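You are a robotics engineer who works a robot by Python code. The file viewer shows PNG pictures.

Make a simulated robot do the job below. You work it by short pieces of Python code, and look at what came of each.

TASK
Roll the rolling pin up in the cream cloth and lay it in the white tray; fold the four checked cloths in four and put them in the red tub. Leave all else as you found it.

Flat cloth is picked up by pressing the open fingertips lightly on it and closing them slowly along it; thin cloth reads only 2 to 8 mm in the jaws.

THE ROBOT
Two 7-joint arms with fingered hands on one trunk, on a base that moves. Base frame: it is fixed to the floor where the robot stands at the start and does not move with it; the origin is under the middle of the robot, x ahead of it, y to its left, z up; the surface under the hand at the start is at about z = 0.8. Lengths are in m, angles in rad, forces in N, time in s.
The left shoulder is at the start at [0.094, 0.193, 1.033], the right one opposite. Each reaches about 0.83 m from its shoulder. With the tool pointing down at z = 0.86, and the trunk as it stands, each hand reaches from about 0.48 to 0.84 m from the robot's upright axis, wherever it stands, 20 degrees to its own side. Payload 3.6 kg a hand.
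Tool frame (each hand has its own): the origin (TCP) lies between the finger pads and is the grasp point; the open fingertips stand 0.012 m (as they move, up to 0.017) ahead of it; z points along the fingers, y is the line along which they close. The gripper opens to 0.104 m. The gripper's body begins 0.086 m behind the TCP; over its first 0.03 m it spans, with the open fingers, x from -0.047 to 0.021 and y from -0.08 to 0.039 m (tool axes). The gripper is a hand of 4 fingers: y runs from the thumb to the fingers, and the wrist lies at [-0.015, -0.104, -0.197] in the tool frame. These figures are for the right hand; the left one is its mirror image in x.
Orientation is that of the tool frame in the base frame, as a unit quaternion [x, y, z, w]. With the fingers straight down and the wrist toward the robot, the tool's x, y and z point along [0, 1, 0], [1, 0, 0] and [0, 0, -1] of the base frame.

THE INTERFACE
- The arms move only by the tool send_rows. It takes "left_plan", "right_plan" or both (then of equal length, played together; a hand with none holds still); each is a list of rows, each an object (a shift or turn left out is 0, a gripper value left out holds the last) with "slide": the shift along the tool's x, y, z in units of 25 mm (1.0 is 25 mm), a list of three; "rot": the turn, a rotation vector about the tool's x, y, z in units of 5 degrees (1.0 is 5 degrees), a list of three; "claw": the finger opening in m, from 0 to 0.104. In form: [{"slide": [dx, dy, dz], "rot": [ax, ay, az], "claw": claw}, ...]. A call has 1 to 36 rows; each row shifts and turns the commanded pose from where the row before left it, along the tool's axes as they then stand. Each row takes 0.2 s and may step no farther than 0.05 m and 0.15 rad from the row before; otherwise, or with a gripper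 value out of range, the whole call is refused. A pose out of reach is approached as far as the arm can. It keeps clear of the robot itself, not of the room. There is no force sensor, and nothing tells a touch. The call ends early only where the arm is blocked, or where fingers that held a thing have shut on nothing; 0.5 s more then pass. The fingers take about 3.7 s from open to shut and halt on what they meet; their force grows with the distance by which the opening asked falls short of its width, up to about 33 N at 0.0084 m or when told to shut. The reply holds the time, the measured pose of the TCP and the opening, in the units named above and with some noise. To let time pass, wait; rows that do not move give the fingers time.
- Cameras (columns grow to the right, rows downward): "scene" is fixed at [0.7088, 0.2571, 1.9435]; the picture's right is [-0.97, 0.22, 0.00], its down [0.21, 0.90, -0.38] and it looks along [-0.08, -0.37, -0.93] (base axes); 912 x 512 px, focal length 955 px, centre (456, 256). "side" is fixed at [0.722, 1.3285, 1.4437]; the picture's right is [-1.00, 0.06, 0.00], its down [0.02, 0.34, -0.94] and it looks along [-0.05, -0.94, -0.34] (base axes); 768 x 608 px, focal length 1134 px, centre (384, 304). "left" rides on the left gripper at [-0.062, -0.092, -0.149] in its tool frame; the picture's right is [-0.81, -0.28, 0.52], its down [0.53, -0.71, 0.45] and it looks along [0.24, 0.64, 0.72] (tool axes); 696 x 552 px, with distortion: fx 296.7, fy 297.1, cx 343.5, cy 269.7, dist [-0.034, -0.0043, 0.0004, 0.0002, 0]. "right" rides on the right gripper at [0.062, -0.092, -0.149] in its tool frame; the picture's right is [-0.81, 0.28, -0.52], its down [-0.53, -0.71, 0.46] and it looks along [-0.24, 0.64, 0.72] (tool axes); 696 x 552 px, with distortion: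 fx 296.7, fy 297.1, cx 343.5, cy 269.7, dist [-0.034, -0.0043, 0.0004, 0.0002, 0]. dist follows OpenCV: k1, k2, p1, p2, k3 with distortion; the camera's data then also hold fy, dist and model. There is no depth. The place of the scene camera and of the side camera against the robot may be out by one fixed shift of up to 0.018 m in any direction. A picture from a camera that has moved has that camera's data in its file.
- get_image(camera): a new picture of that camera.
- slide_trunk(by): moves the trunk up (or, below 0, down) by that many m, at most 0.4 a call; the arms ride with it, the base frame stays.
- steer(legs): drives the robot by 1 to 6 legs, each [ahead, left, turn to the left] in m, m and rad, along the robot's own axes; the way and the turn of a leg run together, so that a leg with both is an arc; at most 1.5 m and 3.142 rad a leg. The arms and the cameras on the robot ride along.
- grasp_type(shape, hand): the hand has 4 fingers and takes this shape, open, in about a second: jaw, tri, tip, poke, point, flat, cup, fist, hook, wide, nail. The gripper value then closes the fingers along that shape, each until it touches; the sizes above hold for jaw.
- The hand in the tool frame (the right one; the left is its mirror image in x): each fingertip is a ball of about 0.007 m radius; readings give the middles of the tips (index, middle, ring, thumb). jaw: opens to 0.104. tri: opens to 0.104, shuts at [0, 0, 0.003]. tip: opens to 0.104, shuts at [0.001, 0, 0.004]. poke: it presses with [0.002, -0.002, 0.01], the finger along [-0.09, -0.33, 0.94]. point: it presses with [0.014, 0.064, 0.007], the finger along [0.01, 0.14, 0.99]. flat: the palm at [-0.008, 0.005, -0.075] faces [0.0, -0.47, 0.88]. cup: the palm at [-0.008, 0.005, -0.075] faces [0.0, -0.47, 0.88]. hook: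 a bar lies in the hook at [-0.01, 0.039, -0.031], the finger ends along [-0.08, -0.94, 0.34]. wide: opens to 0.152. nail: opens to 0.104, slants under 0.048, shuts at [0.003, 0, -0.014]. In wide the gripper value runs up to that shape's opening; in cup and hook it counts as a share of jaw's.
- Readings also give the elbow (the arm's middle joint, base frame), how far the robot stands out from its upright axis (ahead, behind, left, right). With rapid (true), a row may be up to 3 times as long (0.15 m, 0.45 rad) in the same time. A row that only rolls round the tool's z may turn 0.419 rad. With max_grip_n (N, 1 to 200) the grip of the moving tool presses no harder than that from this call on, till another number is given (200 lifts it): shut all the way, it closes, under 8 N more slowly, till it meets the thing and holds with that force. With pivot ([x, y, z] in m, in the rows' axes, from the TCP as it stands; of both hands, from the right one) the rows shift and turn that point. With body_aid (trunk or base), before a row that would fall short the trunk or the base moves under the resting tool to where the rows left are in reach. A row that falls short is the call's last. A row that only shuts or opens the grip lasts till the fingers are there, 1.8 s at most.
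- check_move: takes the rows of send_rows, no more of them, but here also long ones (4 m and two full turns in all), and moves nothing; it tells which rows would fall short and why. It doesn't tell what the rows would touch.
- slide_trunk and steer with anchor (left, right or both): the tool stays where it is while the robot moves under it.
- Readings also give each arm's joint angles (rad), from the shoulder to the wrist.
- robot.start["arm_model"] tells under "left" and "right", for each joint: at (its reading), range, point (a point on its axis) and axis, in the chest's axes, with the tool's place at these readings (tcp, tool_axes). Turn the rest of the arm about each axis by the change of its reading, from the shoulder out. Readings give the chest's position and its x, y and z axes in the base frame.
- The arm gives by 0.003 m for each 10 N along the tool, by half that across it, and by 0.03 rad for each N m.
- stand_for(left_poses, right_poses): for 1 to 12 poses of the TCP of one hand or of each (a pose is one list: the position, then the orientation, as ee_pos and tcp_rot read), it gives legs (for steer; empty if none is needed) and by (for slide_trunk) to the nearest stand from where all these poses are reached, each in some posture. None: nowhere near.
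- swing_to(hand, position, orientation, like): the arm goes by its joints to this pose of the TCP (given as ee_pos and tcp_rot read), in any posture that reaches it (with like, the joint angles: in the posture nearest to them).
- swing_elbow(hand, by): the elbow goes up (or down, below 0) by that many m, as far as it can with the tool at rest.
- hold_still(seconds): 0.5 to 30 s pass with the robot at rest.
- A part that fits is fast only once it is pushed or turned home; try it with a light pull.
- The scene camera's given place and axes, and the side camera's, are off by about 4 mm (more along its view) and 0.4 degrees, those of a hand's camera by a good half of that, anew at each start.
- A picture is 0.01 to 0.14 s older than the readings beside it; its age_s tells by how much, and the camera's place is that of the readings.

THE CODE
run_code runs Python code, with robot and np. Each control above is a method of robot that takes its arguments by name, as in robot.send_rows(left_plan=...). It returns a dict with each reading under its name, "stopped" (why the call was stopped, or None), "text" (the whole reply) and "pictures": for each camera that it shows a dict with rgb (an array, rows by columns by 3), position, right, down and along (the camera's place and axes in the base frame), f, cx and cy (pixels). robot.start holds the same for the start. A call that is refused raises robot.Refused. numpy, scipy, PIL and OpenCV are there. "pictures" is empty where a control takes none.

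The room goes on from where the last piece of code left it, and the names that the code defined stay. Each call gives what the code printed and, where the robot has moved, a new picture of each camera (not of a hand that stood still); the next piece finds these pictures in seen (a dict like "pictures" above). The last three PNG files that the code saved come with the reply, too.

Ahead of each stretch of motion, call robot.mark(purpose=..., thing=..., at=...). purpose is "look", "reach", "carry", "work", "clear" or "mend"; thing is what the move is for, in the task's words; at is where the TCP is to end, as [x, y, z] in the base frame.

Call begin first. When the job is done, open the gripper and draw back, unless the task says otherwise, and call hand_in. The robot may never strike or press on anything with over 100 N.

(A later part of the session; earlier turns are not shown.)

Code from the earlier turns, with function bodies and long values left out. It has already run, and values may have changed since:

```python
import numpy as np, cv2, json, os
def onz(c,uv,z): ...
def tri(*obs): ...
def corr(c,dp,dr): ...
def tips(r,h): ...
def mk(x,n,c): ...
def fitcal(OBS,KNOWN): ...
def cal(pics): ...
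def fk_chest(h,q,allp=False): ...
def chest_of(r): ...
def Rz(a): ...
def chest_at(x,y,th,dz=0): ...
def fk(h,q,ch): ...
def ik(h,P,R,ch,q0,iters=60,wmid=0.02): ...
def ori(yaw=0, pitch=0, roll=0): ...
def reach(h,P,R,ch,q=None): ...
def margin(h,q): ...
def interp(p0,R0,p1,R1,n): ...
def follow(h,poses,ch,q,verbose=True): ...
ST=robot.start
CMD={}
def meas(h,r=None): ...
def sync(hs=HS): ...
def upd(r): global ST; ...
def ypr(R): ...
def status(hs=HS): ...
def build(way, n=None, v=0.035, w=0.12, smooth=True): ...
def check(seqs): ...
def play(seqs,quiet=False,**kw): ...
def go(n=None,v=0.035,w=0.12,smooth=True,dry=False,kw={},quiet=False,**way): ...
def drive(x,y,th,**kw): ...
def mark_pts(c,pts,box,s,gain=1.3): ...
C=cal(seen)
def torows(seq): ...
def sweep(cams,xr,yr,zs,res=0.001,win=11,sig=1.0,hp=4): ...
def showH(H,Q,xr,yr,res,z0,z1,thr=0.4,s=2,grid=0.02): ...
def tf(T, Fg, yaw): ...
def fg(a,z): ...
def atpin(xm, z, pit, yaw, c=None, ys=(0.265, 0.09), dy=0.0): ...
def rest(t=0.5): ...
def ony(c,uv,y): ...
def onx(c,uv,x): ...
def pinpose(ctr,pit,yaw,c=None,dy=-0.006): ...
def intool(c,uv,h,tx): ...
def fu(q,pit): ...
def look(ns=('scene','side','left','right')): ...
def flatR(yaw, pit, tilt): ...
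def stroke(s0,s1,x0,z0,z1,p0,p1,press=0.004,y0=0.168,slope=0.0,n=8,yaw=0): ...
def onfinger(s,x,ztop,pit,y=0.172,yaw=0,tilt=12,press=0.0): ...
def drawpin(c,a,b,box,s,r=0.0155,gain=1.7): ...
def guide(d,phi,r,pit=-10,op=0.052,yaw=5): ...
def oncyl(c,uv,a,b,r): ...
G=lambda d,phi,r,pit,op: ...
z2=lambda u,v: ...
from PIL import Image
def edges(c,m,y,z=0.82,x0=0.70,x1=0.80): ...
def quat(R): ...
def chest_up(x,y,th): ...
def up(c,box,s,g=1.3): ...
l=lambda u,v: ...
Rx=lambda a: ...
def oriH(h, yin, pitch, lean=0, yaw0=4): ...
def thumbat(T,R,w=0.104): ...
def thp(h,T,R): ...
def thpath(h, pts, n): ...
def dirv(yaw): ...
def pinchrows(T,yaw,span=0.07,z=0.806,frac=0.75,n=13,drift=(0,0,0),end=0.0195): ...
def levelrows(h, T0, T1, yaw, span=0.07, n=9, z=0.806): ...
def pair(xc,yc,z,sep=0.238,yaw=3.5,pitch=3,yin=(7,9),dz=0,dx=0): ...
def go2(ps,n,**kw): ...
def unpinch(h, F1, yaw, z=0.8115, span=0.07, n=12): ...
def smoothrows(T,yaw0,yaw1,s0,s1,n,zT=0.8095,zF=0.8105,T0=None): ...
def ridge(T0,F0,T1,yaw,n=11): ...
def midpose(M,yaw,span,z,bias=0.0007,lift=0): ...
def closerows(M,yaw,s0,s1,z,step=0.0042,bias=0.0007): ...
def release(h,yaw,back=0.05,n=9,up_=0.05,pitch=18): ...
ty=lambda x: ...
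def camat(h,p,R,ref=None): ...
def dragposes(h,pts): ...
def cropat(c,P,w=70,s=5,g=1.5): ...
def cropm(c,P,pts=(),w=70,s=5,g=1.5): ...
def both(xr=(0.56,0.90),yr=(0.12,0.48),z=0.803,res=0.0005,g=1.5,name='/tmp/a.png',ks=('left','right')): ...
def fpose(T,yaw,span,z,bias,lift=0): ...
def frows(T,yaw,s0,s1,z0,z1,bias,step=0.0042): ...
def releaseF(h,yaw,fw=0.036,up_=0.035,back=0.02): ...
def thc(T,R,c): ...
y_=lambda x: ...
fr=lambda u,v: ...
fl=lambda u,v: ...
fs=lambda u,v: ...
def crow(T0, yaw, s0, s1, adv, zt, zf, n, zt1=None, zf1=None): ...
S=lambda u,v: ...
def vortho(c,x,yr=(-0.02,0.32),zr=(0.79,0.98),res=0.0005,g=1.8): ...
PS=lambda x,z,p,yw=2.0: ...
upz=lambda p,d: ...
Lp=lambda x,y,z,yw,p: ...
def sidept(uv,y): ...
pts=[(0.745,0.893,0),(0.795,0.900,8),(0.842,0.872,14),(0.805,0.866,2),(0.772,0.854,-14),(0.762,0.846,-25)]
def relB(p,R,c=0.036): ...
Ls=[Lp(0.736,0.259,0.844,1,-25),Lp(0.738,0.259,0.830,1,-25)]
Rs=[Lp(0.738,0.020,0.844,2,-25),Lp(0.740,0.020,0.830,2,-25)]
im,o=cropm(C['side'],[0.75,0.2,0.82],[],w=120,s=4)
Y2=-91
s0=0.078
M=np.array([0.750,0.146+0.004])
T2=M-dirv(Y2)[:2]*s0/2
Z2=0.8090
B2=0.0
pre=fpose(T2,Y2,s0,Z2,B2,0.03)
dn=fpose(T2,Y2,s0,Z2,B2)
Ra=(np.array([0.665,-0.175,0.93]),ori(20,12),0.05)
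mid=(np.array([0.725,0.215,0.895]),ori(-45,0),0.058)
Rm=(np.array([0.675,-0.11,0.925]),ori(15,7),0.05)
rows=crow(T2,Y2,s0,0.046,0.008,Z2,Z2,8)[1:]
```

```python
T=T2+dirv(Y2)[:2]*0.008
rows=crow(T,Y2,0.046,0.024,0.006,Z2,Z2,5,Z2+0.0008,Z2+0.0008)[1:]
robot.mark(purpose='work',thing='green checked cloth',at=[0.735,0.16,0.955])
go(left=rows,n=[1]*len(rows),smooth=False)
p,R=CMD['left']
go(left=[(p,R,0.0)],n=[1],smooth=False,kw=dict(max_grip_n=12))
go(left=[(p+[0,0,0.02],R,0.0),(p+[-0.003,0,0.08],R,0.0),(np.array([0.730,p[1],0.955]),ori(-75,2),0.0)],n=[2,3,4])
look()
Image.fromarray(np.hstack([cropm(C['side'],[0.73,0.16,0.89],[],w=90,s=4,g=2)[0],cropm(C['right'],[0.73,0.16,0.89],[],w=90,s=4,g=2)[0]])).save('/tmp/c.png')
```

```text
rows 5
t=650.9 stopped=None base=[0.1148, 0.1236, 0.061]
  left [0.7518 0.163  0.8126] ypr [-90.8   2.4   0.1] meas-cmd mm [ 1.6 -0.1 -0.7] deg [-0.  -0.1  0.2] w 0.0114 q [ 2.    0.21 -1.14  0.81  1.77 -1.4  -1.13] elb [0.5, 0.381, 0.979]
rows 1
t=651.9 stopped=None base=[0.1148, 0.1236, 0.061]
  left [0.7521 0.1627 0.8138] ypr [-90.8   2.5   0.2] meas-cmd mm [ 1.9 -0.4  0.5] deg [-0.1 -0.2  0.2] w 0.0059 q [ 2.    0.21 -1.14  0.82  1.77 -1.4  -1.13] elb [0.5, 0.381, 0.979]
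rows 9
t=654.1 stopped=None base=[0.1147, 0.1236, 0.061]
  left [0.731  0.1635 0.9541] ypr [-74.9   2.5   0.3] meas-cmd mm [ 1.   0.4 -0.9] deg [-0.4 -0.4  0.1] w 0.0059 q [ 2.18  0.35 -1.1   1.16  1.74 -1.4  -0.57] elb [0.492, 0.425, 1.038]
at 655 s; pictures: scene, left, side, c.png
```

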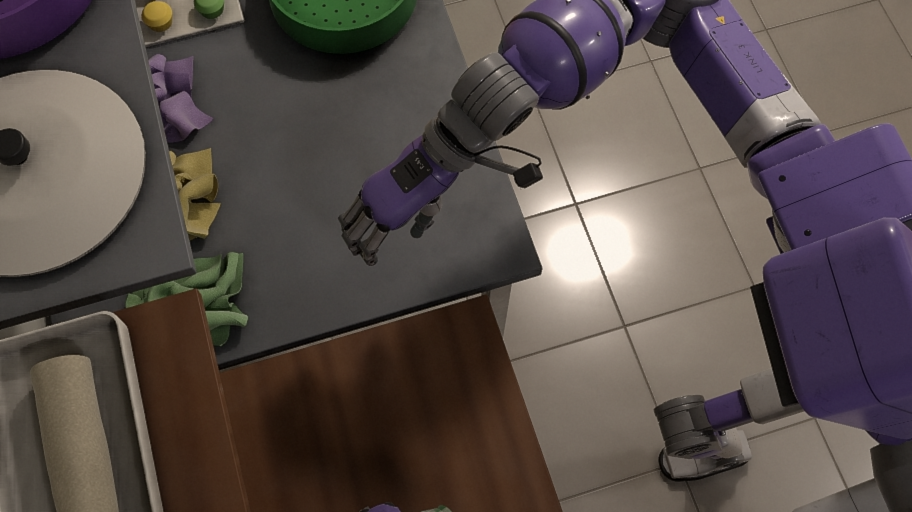

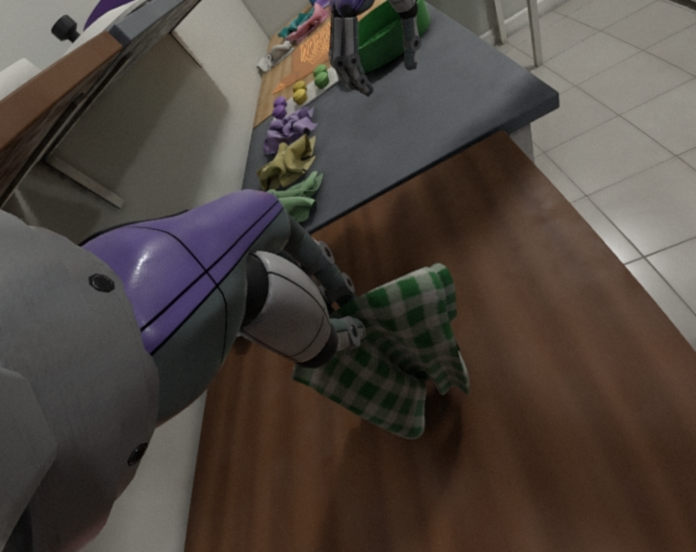

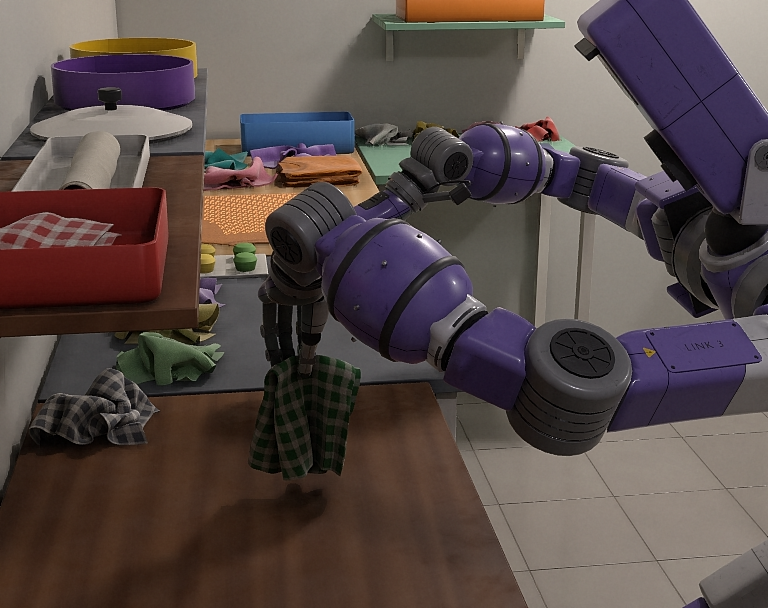

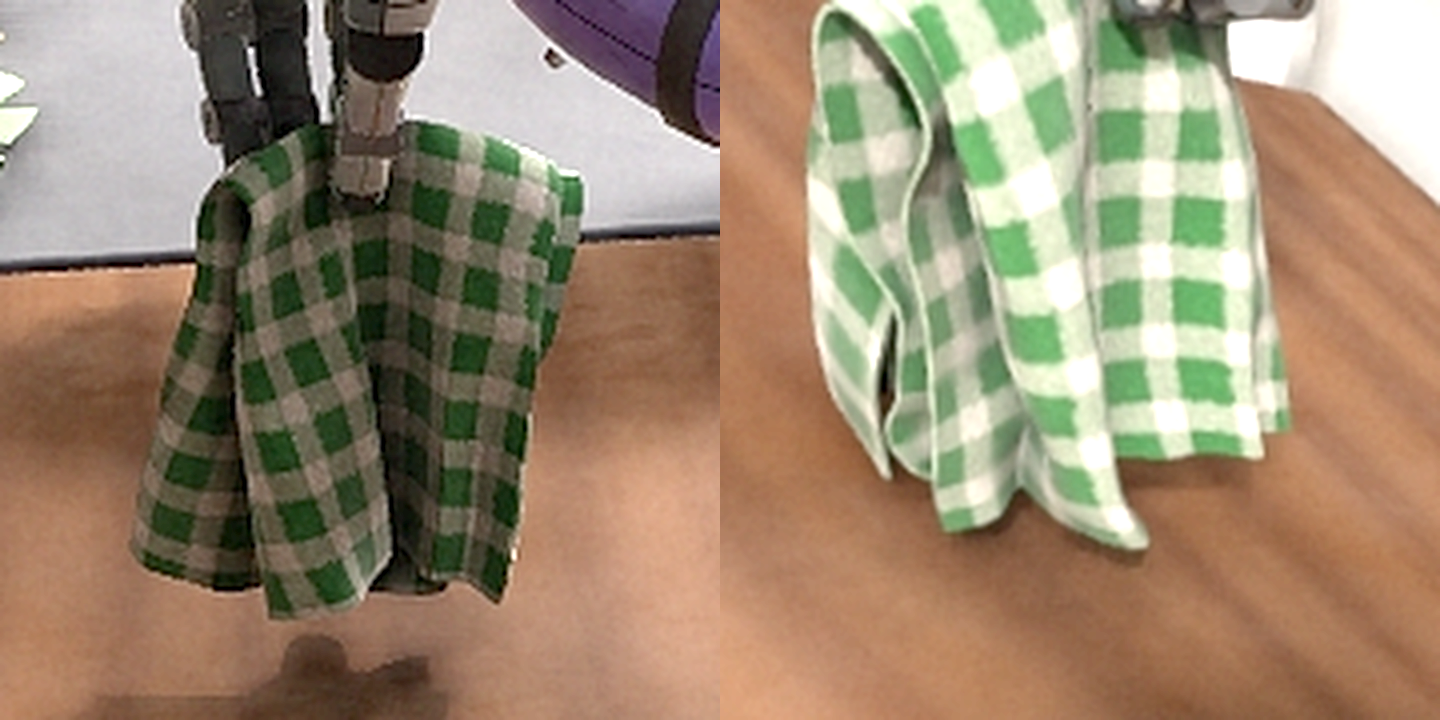

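```python
q0=np.array(ST['left_joint angles'])
for b in [(0.275,0.245,0.06),(0.30,0.245,0.06),(0.30,0.20,0.06),(0.30,0.30,0.06)]:
    print(b)
    carry=(np.array([0.66,0.33,1.045]),ori(-75,8))
    q,_=follow('left',[carry],chest_of(ST),q0)
    ch=chest_up(*b)
    yw=-85
    poses=[([0.88,0.50,1.33],ori(yw,12)),([0.915,0.50,1.285],ori(yw,14)),([0.92,0.44,1.265],ori(yw,12)),([0.925,0.39,1.24],ori(yw,10)),([0.928,0.335,1.205],ori(yw,10))]
    follow('left',poses,ch,q)
```

```text
(0.275, 0.245, 0.06)
  left [0.66  0.33  1.045] err=0.000 worst=0.000 q=[ 2.27  0.8  -1.01  1.36  2.03 -1.58 -0.65] min margin 0.42@6 elbow=[0.42 0.54 1.06]
  left [0.88 0.5  1.33] err=0.072 worst=0.072 q=[ 2.09  0.32 -1.33  0.11  2.17 -1.86 -1.45] min margin 0.07@4 elbow=[0.57 0.52 1.4 ]
  left [0.915 0.5   1.285] err=0.093 worst=0.093 q=[ 2.    0.32 -1.3   0.11  2.18 -1.78 -1.5 ] min margin 0.07@4 elbow=[0.57 0.52 1.38]
  left [0.92  0.44  1.265] err=0.075 worst=0.091 q=[ 1.97  0.22 -1.24  0.11  2.1  -1.72 -1.46] min margin 0.07@4 elbow=[0.58 0.5  1.37]
  left [0.925 0.39  1.24 ] err=0.065 worst=0.075 q=[ 1.93  0.13 -1.18  0.11  2.01 -1.65 -1.43] min margin 0.07@4 elbow=[0.59 0.47 1.36]
  left [0.928 0.335 1.205] err=0.056 worst=0.064 q=[ 1.87  0.04 -1.1   0.11  1.92 -1.56 -1.41] min margin 0.07@4 elbow=[0.59 0.44 1.34]
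(0.3, 0.245, 0.06)
  left [0.66  0.33  1.045] err=0.000 worst=0.000 q=[ 2.27  0.8  -1.01  1.36  2.03 -1.58 -0.65] min margin 0.42@6 elbow=[0.42 0.54 1.06]
  left [0.88 0.5  1.33] err=0.048 worst=0.048 q=[ 2.11  0.31 -1.34  0.06  2.17 -1.91 -1.46] min margin 0.03@4 elbow=[0.59 0.52 1.41]
  left [0.915 0.5   1.285] err=0.069 worst=0.069 q=[ 2.01  0.31 -1.31  0.06  2.18 -1.83 -1.52] min margin 0.03@4 elbow=[0.6  0.52 1.38]
  left [0.92  0.44  1.265] err=0.050 worst=0.065 q=[ 1.98  0.2  -1.23  0.06  2.08 -1.76 -1.48] min margin 0.03@4 elbow=[0.61 0.49 1.38]
  left [0.925 0.39  1.24 ] err=0.039 worst=0.047 q=[ 1.94  0.12 -1.14  0.06  1.96 -1.69 -1.45] min margin 0.03@4 elbow=[0.61 0.46 1.37]
  left [0.928 0.335 1.205] err=0.030 worst=0.037 q=[ 1.88  0.03 -1.02  0.06  1.85 -1.6  -1.43] min margin 0.03@4 elbow=[0.62 0.44 1.35]
(0.3, 0.2, 0.06)
  left [0.66  0.33  1.045] err=0.000 worst=0.000 q=[ 2.27  0.8  -1.01  1.36  2.03 -1.58 -0.65] min margin 0.42@6 elbow=[0.42 0.54 1.06]
  left [0.88 0.5  1.33] err=0.067 worst=0.067 q=[ 2.11  0.37 -1.42  0.06  2.23 -1.94 -1.51] min margin 0.03@4 elbow=[0.58 0.5  1.41]
  left [0.915 0.5   1.285] err=0.087 worst=0.087 q=[ 2.02  0.37 -1.39  0.06  2.24 -1.86 -1.57] min margin 0.03@4 elbow=[0.59 0.5  1.38]
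  left [0.92  0.44  1.265] err=0.063 worst=0.083 q=[ 1.99  0.27 -1.31  0.06  2.15 -1.8  -1.53] min margin 0.03@4 elbow=[0.6  0.47 1.37]
  left [0.925 0.39  1.24 ] err=0.048 worst=0.060 q=[ 1.95  0.19 -1.22  0.06  2.04 -1.73 -1.5 ] min margin 0.03@4 elbow=[0.61 0.44 1.37]
  left [0.928 0.335 1.205] err=0.034 worst=0.045 q=[ 1.88  0.1  -1.09  0.06  1.91 -1.65 -1.48] min margin 0.03@4 elbow=[0.62 0.42 1.35]
(0.3, 0.3, 0.06)
  left [0.66  0.33  1.045] err=0.000 worst=0.000 q=[ 2.27  0.8  -1.01  1.36  2.03 -1.58 -0.65] min margin 0.42@6 elbow=[0.42 0.54 1.06]
  left [0.88 0.5  1.33] err=0.029 worst=0.029 q=[ 2.1   0.22 -1.26  0.06  2.12 -1.87 -1.4 ] min margin 0.03@4 elbow=[0.6  0.55 1.41]
  left [0.915 0.5   1.285] err=0.051 worst=0.051 q=[ 2.    0.22 -1.2   0.06  2.09 -1.79 -1.46] min margin 0.03@4 elbow=[0.6  0.55 1.38]
  left [0.92  0.44  1.265] err=0.038 worst=0.048 q=[ 1.97  0.12 -1.13  0.06  1.99 -1.71 -1.42] min margin 0.03@4 elbow=[0.61 0.52 1.38]
  left [0.925 0.39  1.24 ] err=0.033 worst=0.036 q=[ 1.94  0.03 -1.05  0.06  1.88 -1.64 -1.39] min margin 0.03@4 elbow=[0.61 0.49 1.37]
  left [0.928 0.335 1.205] err=0.029 worst=0.031 q=[ 1.88 -0.06 -0.98  0.06  1.8  -1.54 -1.37] min margin 0.03@4 elbow=[0.62 0.47 1.35]
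at 655 s; pictures: none, as the robot has not moved
```

```python
robot.mark(purpose='carry',thing='green checked cloth',at=[0.775,0.372,1.305])
go(left=[(np.array([0.675,0.215,1.005]),ori(-38,10),0.0),(np.array([0.615,0.251,1.045]),ori(4,20),0.0)],right=[(np.array([0.62,-0.15,0.945]),ori(20,12),0.05),(np.array([0.582,-0.126,0.96]),ori(20,12),0.05)],n=[6,6])
r=upd(robot.slide_trunk(by=0.26));sync();print(r['stopped'])
drive(0.275,0.245,0.06)
look()
p=CMD['left'][0]
Image.fromarray(np.hstack([cropm(C['side'],[0.86,0.39,1.22],[],w=170,s=2,g=1.6)[0],cv2.resize(np.clip(C['left']['rgb'][0:552,144:696]*1.5,0,255).astype(np.uint8),(680,680))])).save('/tmp/c.png')
```

```text
rows 12
t=657.8 stopped=None base=[0.1147, 0.1236, 0.061]
  left [0.6153 0.2515 1.0435] ypr [ 4.2 20.3 -0.2] meas-cmd mm [ 0.3  0.5 -1.5] deg [-0.1 -0.3  0.2] w 0.0059 q [ 2.43  0.74 -1.18  2.27  1.03 -1.79  1.37] elb [0.424, 0.527, 1.097]
  right [ 0.5828 -0.1269  0.9589] ypr [20.1 12.1  0.1] meas-cmd mm [ 0.8 -0.9 -1.1] deg [ 0.1 -0.1  0.1] w 0.0488 q [ 1.88  1.65 -0.86  2.36 -1.67  1.06 -2.61] elb [0.245, -0.374, 1.048]
None
t=664.5 stopped=None base=[0.2761, 0.2497, 0.063]
  left [0.7751 0.3714 1.3027] ypr [ 3.7 20.3  0.1] meas-cmd mm [0. 0. 0.] deg [0. 0. 0.] w 0.0059 q [ 1.65  0.56 -0.89  2.03  0.73 -1.83  1.02] elb [0.548, 0.605, 1.284]
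  right [ 0.7405 -0.0065  1.2188] ypr [19.8 12.2  0. ] meas-cmd mm [0. 0. 0.] deg [0. 0. 0.] w 0.0488 q [ 1.19  1.33 -0.6   2.12 -1.83  1.21 -2.7 ] elb [0.408, -0.237, 1.27]
at 667 s; pictures: scene, right, left, side, c.png
```

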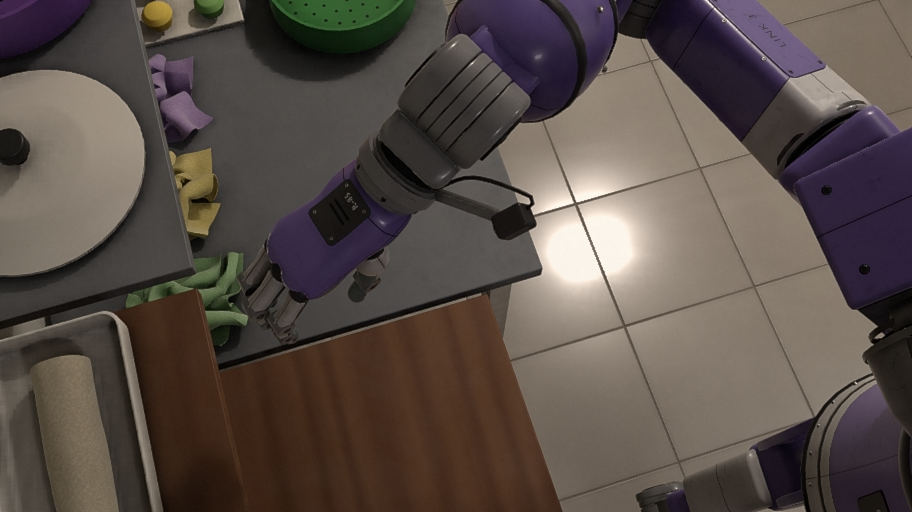

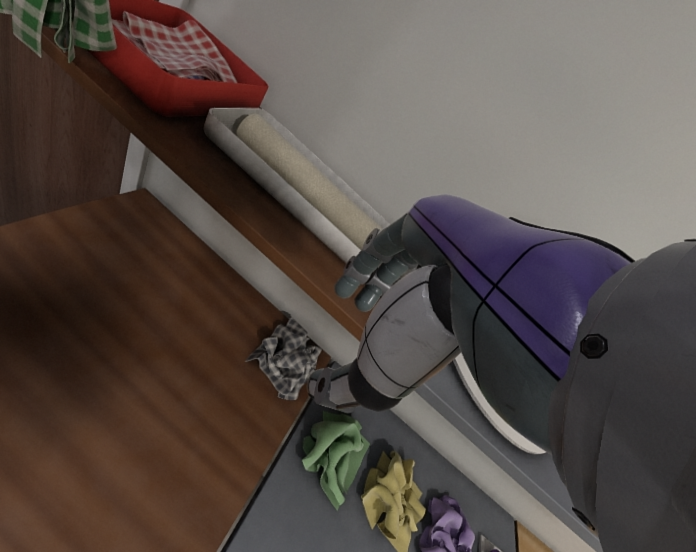

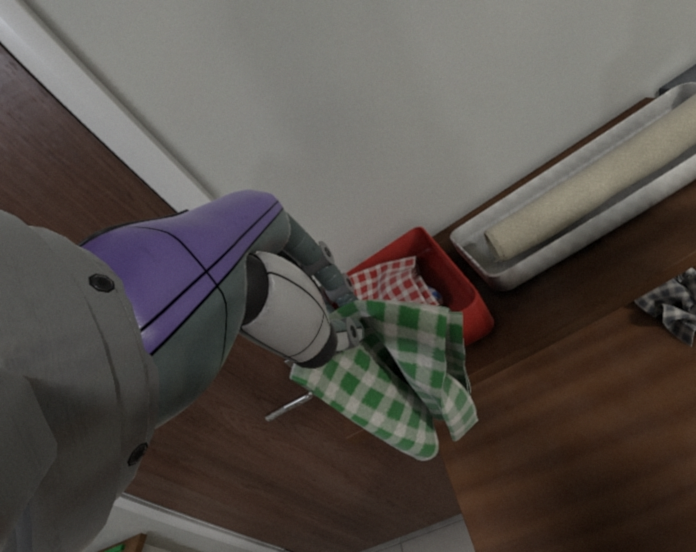

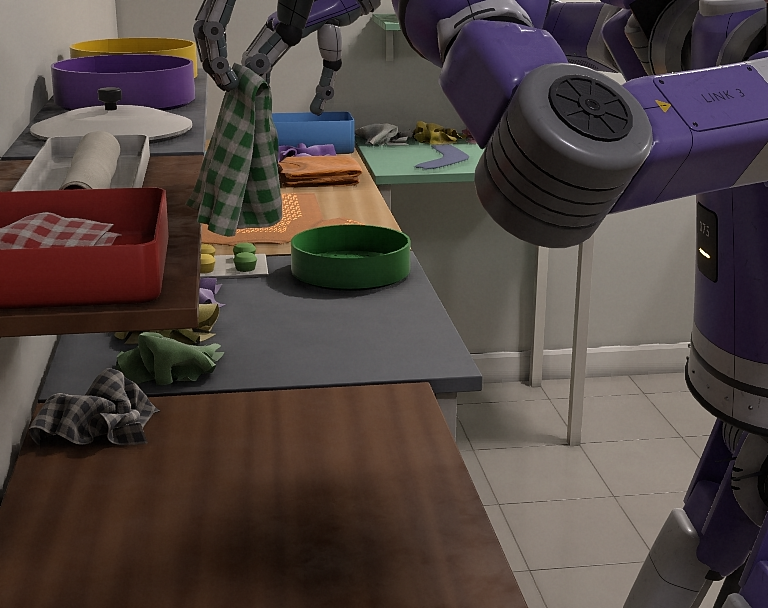

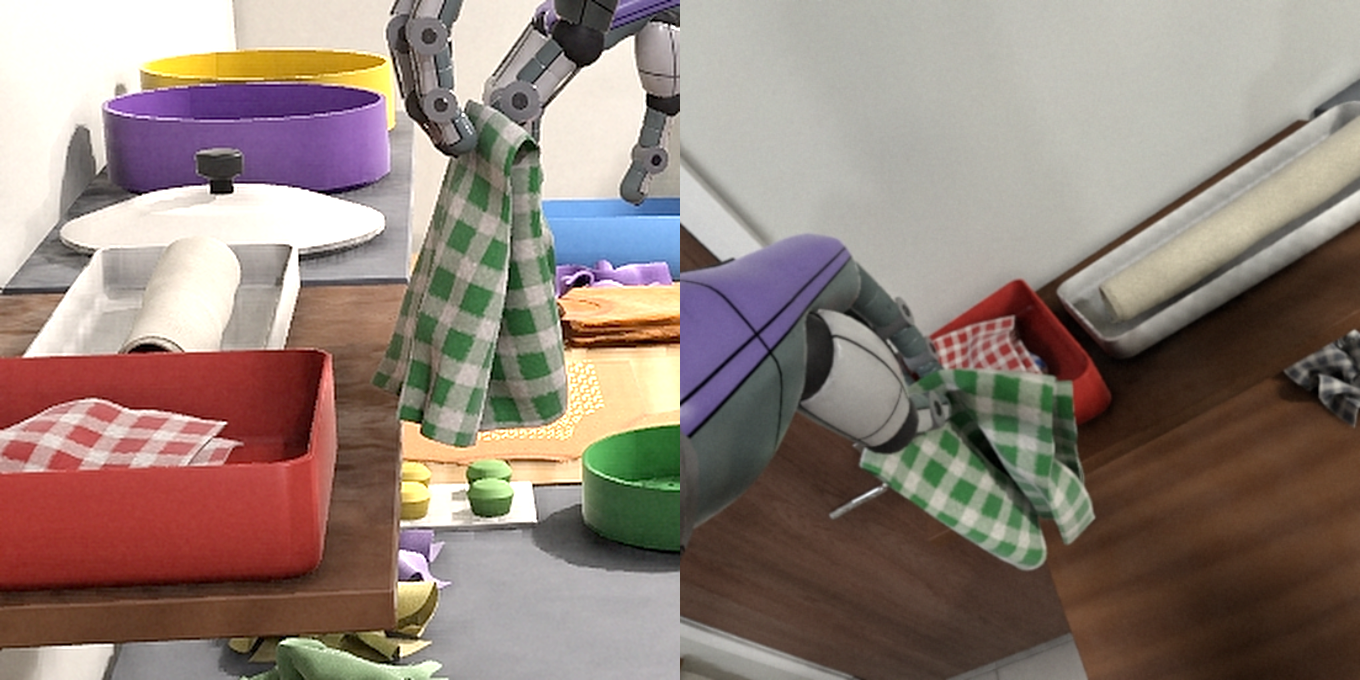

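```python
off=-0.018
TP=lambda x,z,p,c=0.0:(np.array([x,ty(x)+off,z]),ori(4,p),c)
robot.mark(purpose='carry',thing='green checked cloth',at=[0.95,float(ty(0.95)+off),1.232])
go(left=[TP(0.822,1.272,14),TP(0.870,1.252,9),TP(0.915,1.238,7),TP(0.950,1.230,8)],n=[4,4,4,4])
look()
Image.fromarray(np.hstack([cropm(C['side'],[0.88,0.39,1.21],[],w=113,s=3,g=1.4)[0][:678,:678],cv2.resize(np.clip(C['left']['rgb'][152:552,230:630]*1.5,0,255).astype(np.uint8),(678,678),interpolation=cv2.INTER_CUBIC)])).save('/tmp/c.png')
```

```text
rows 16
t=670.6 stopped=None base=[0.2763, 0.2498, 0.063]
  left [0.9501 0.3769 1.2298] ypr [ 3.9  7.7 -0. ] meas-cmd mm [ 0.1 -0.1 -0.2] deg [-0.   0.3 -0.1] w 0.0059 q [ 1.7   0.24 -0.96  1.01  0.71 -1.39  0.6 ] elb [0.587, 0.51, 1.294]
at 671 s; pictures: scene, left, side, c.png
```

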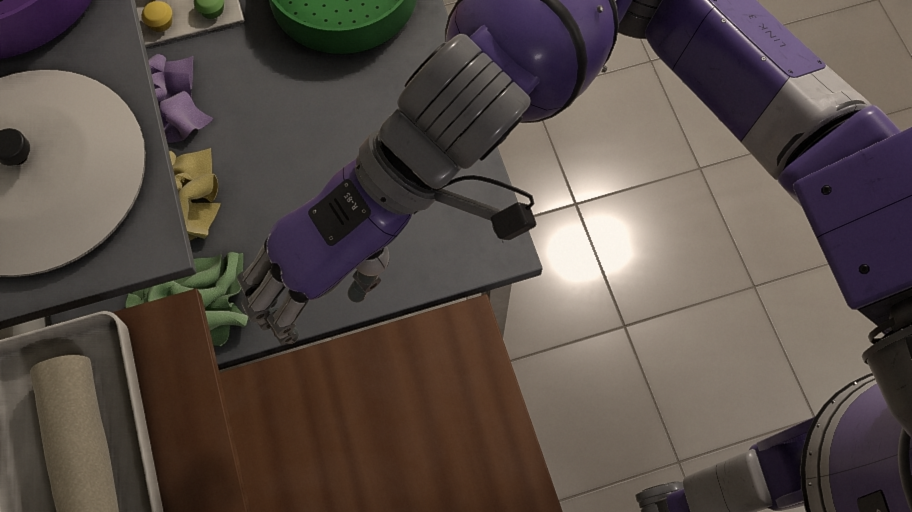

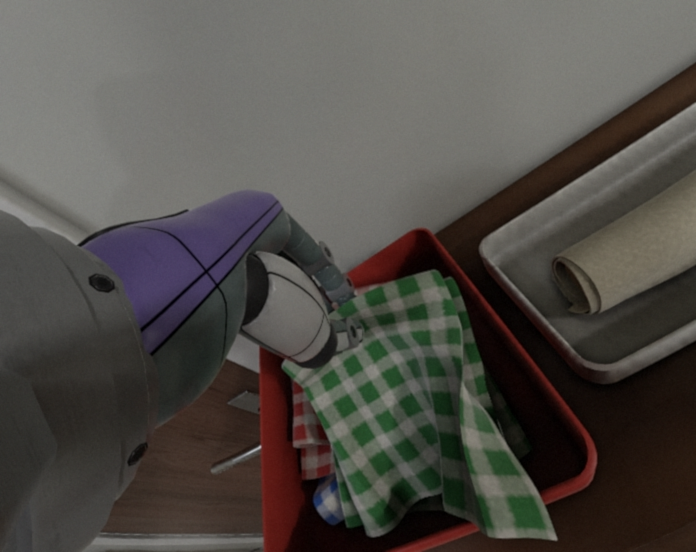

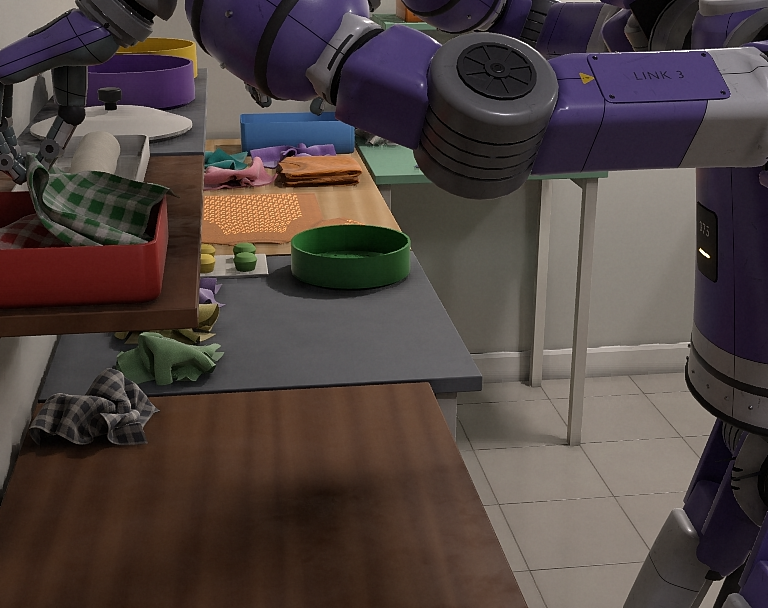

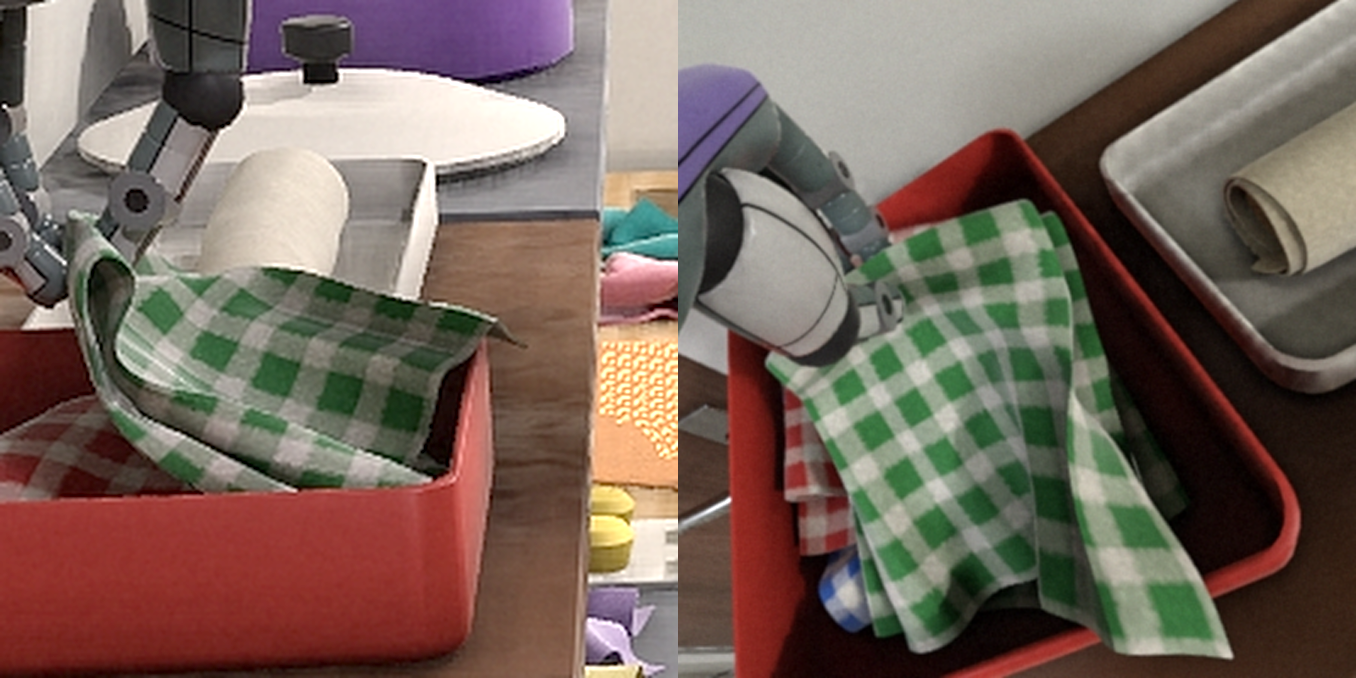

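```python
robot.mark(purpose='carry',thing='green checked cloth',at=[0.986,float(ty(0.986)+off),1.208])
go(left=[TP(0.972,1.222,9),TP(0.986,1.208,10)],n=[3,3])
look()
Image.fromarray(np.hstack([cropm(C['side'],[0.88,0.39,1.21],[],w=113,s=3,g=1.4)[0][:678,:678],cv2.resize(np.clip(C['left']['rgb'][152:552,230:630]*1.5,0,255).astype(np.uint8),(678,678),interpolation=cv2.INTER_CUBIC)])).save('/tmp/c.png')
```

```text
rows 6
t=672.5 stopped=None base=[0.2763, 0.2498, 0.063]
  left [0.9866 0.3799 1.2078] ypr [ 3.7 10.2  0.2] meas-cmd mm [ 0.6  0.2 -0.2] deg [ 0.2 -0.2 -0.2] w 0.0059 q [ 1.7   0.16 -0.96  0.79  0.67 -1.22  0.53] elb [0.592, 0.485, 1.294]
at 673 s; pictures: scene, left, side, c.png
```

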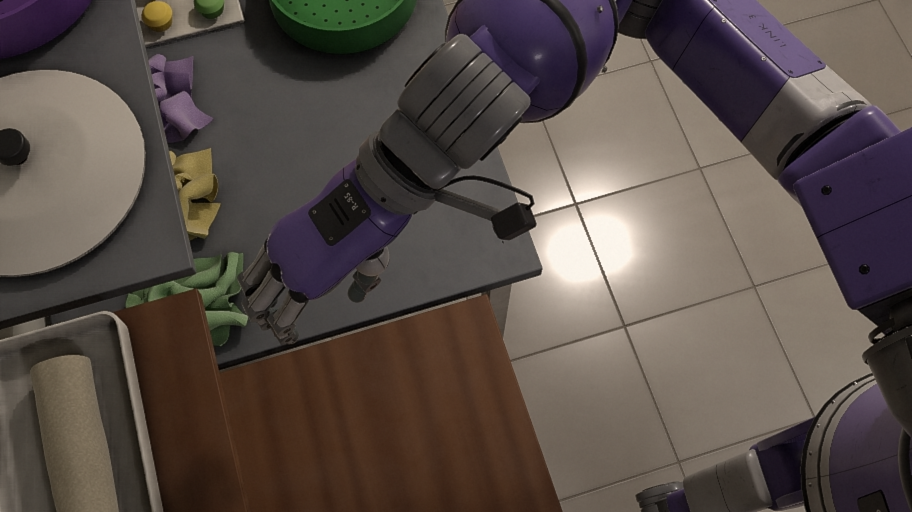

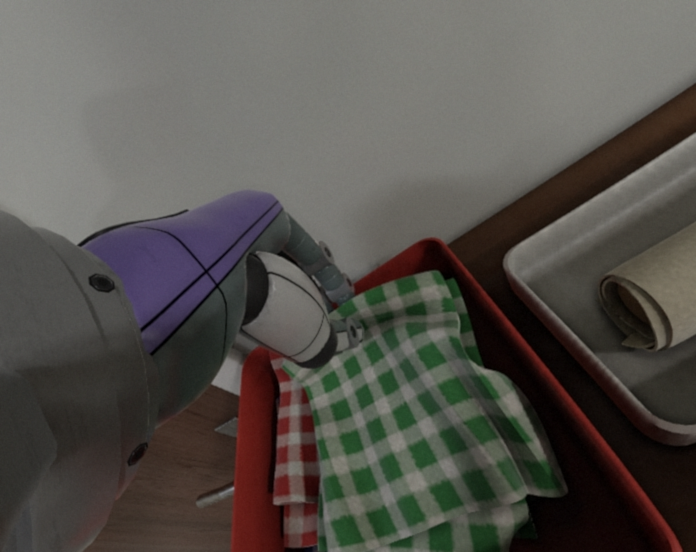

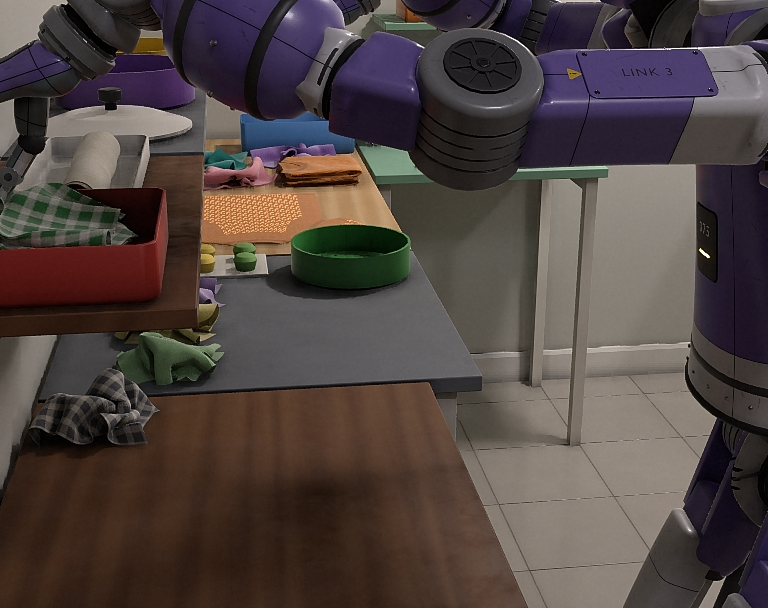

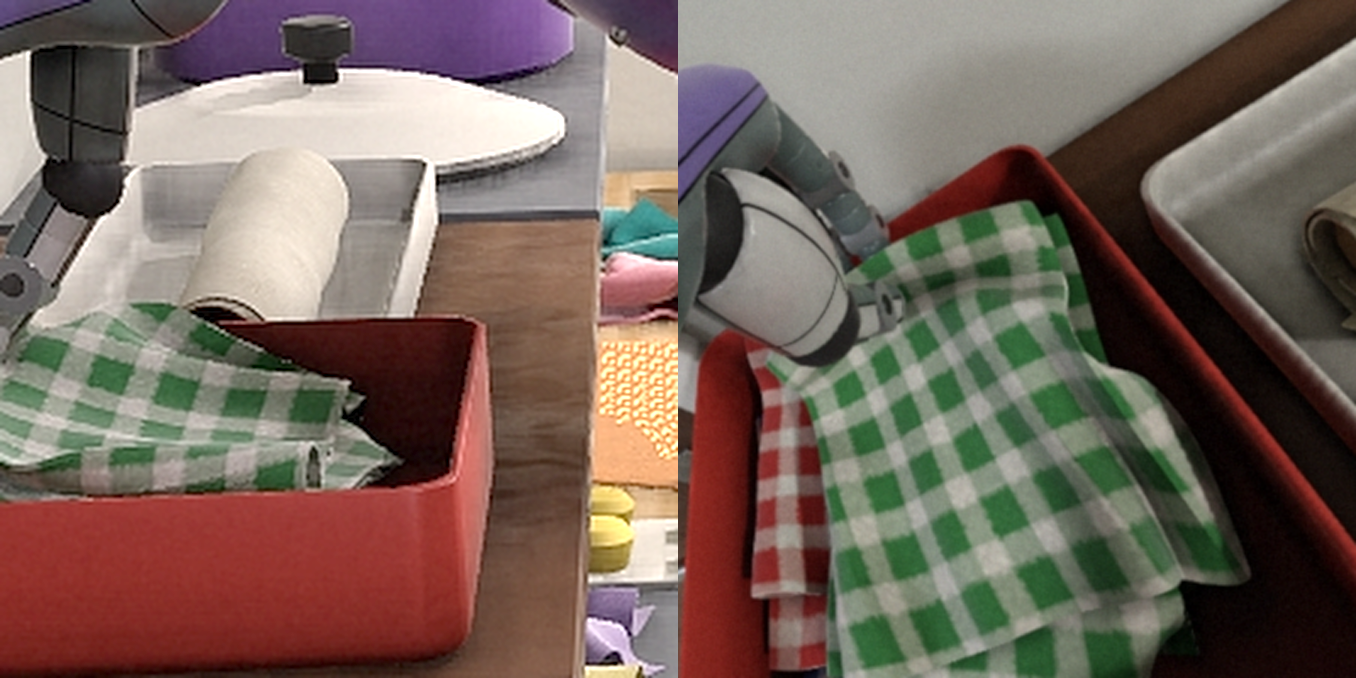

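```python
robot.mark(purpose='clear',thing='green checked cloth',at=[0.86,0.465,1.268])
go(left=[TP(0.992,1.208,12,0.028),TP(0.988,1.242,14,0.032),(np.array([0.95,0.42,1.268]),ori(0,13),0.065),(np.array([0.86,0.465,1.268]),ori(-4,12),0.104)],n=[6,3,5,7],kw=dict(max_grip_n=200))
look()
Image.fromarray(np.hstack([cropm(C['side'],[0.88,0.39,1.21],[],w=113,s=3,g=1.4)[0][:678,:678],cropm(C['left'],[0.937,0.39,1.18],[],w=113,s=3,g=1.6)[0][:678,:678]])).save('/tmp/c.png')
both((0.82,1.06),(0.27,0.52),1.185,0.0004,1.6,'/tmp/a.png',('left','right'))
```

```text
rows 21
t=677.2 stopped=None base=[0.2763, 0.2498, 0.063]
  left [0.8606 0.4649 1.2678] ypr [-4.1 11.9  0.2] meas-cmd mm [ 0.6 -0.1 -0.2] deg [ 0.2  0.1 -0.1] w 0.0983 q [ 1.6   0.67 -0.85  1.59  0.92 -1.48  0.55] elb [0.528, 0.633, 1.276]
at 677 s; pictures: scene, left, side, c.png, a.png
```

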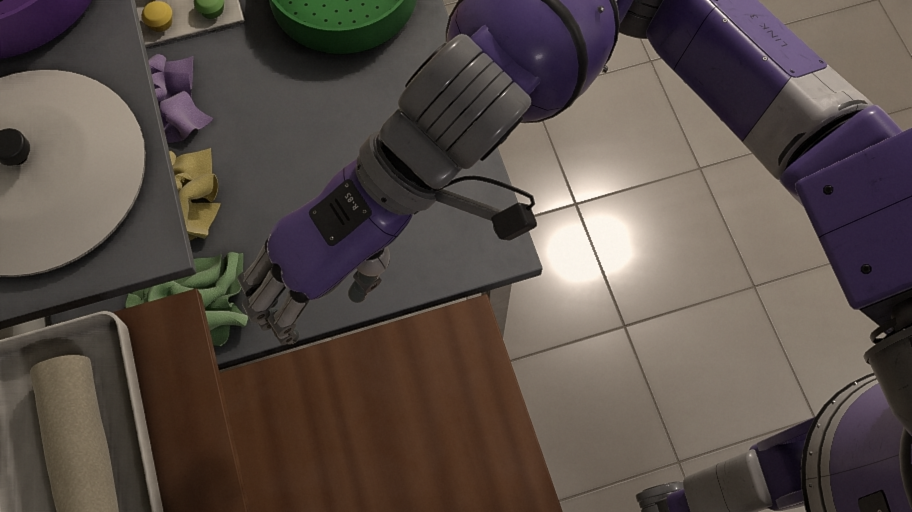

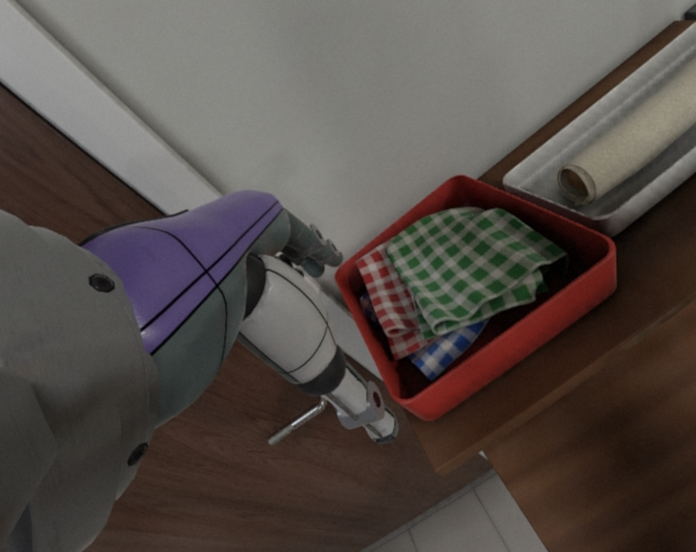

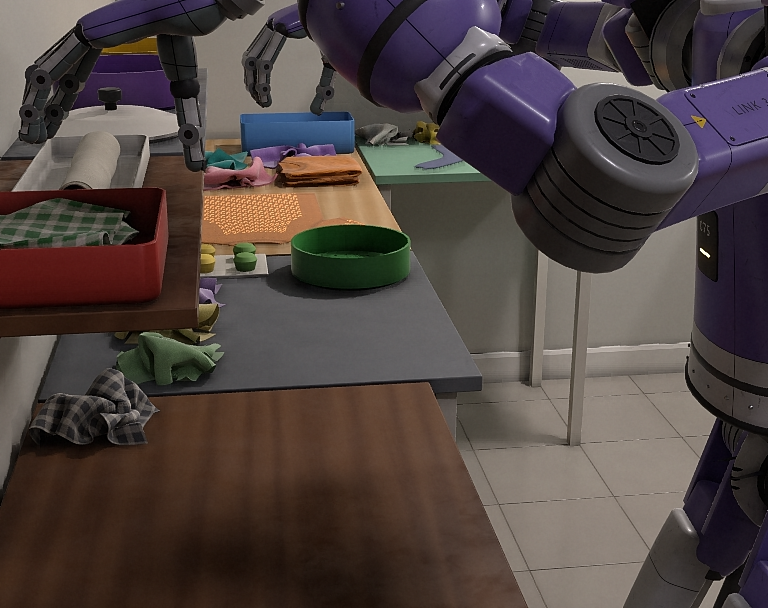

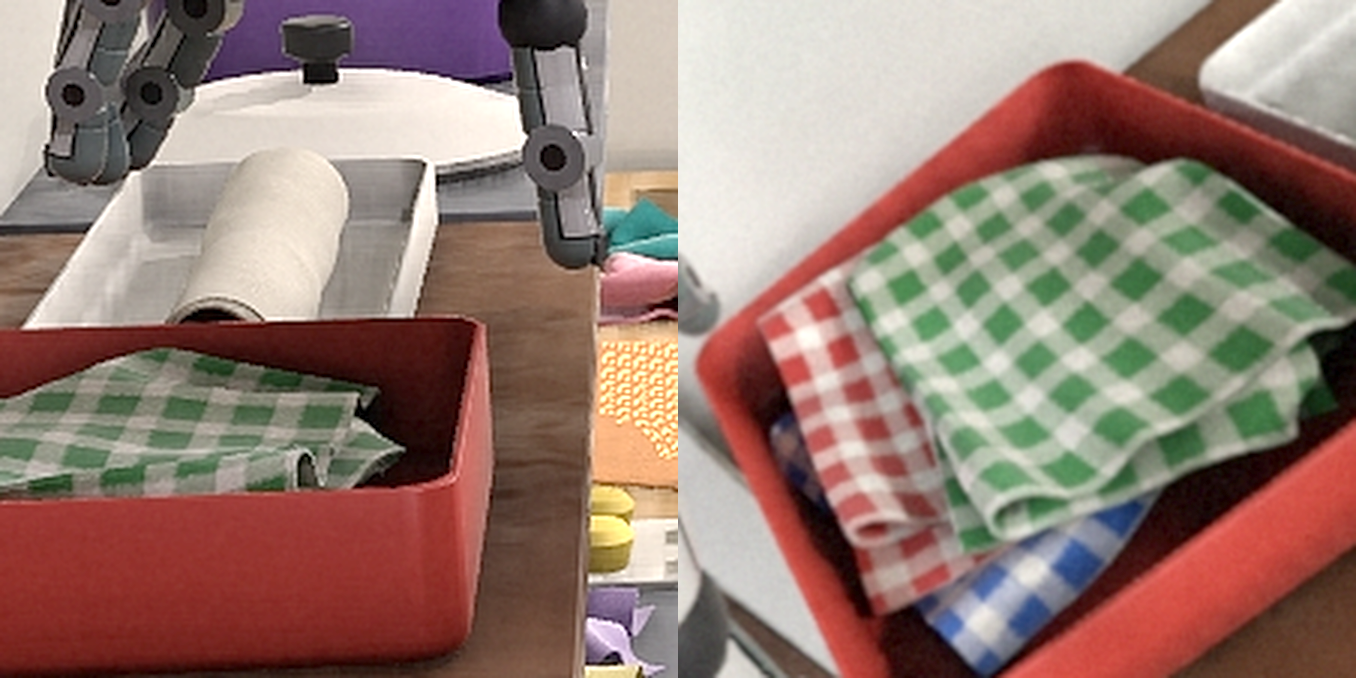

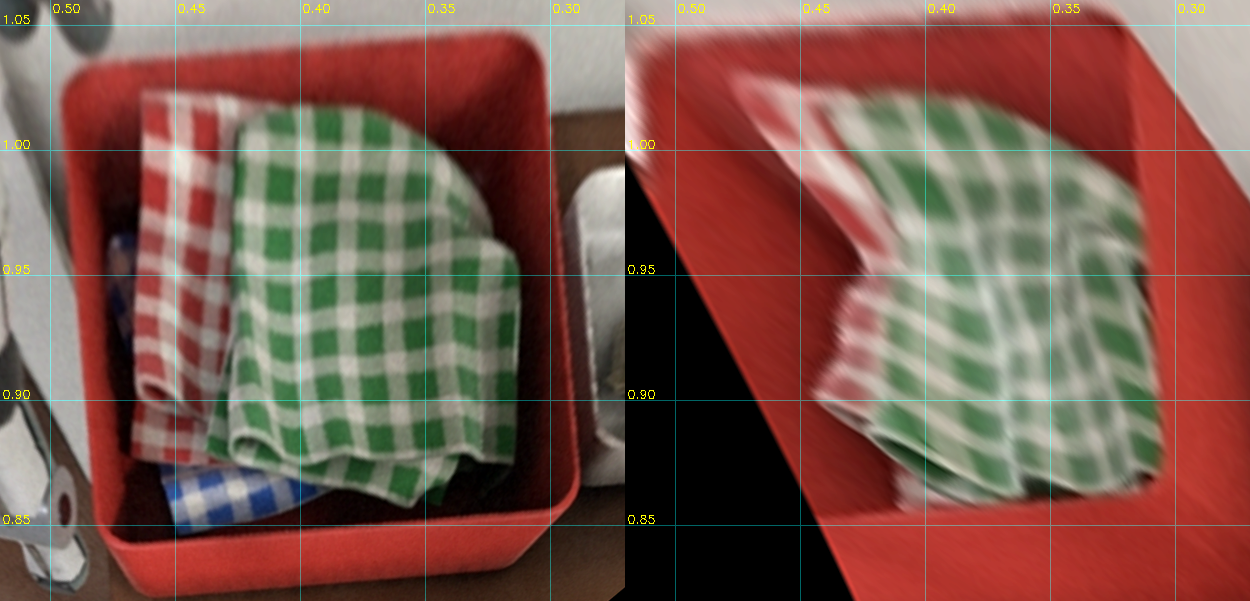

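```python
def gam(im,g=0.55,k=1.25): return np.clip(255*(im/255.)**g*k,0,255).astype(np.uint8)
a=cropm(C['left'],[0.875,0.345,1.17],[],w=60,s=6,g=1)[0]
b=cropm(C['side'],[0.885,0.345,1.175],[],w=60,s=6,g=1)[0]
Image.fromarray(gam(np.hstack([a,b]))).save('/tmp/a.png')
a,oa=cropm(C['right'],[0.97,-0.01,0.81],[],w=60,s=6,g=1)
b,ob=cropm(C['side'],[0.97,-0.01,0.82],[],w=72,s=5,g=1)
Image.fromarray(gam(np.hstack([a,b]),0.7)).save('/tmp/b.png');print(oa,ob)
```

```text
(218, 305) (49, 340)
at 677 s; pictures: a.png, b.png
```

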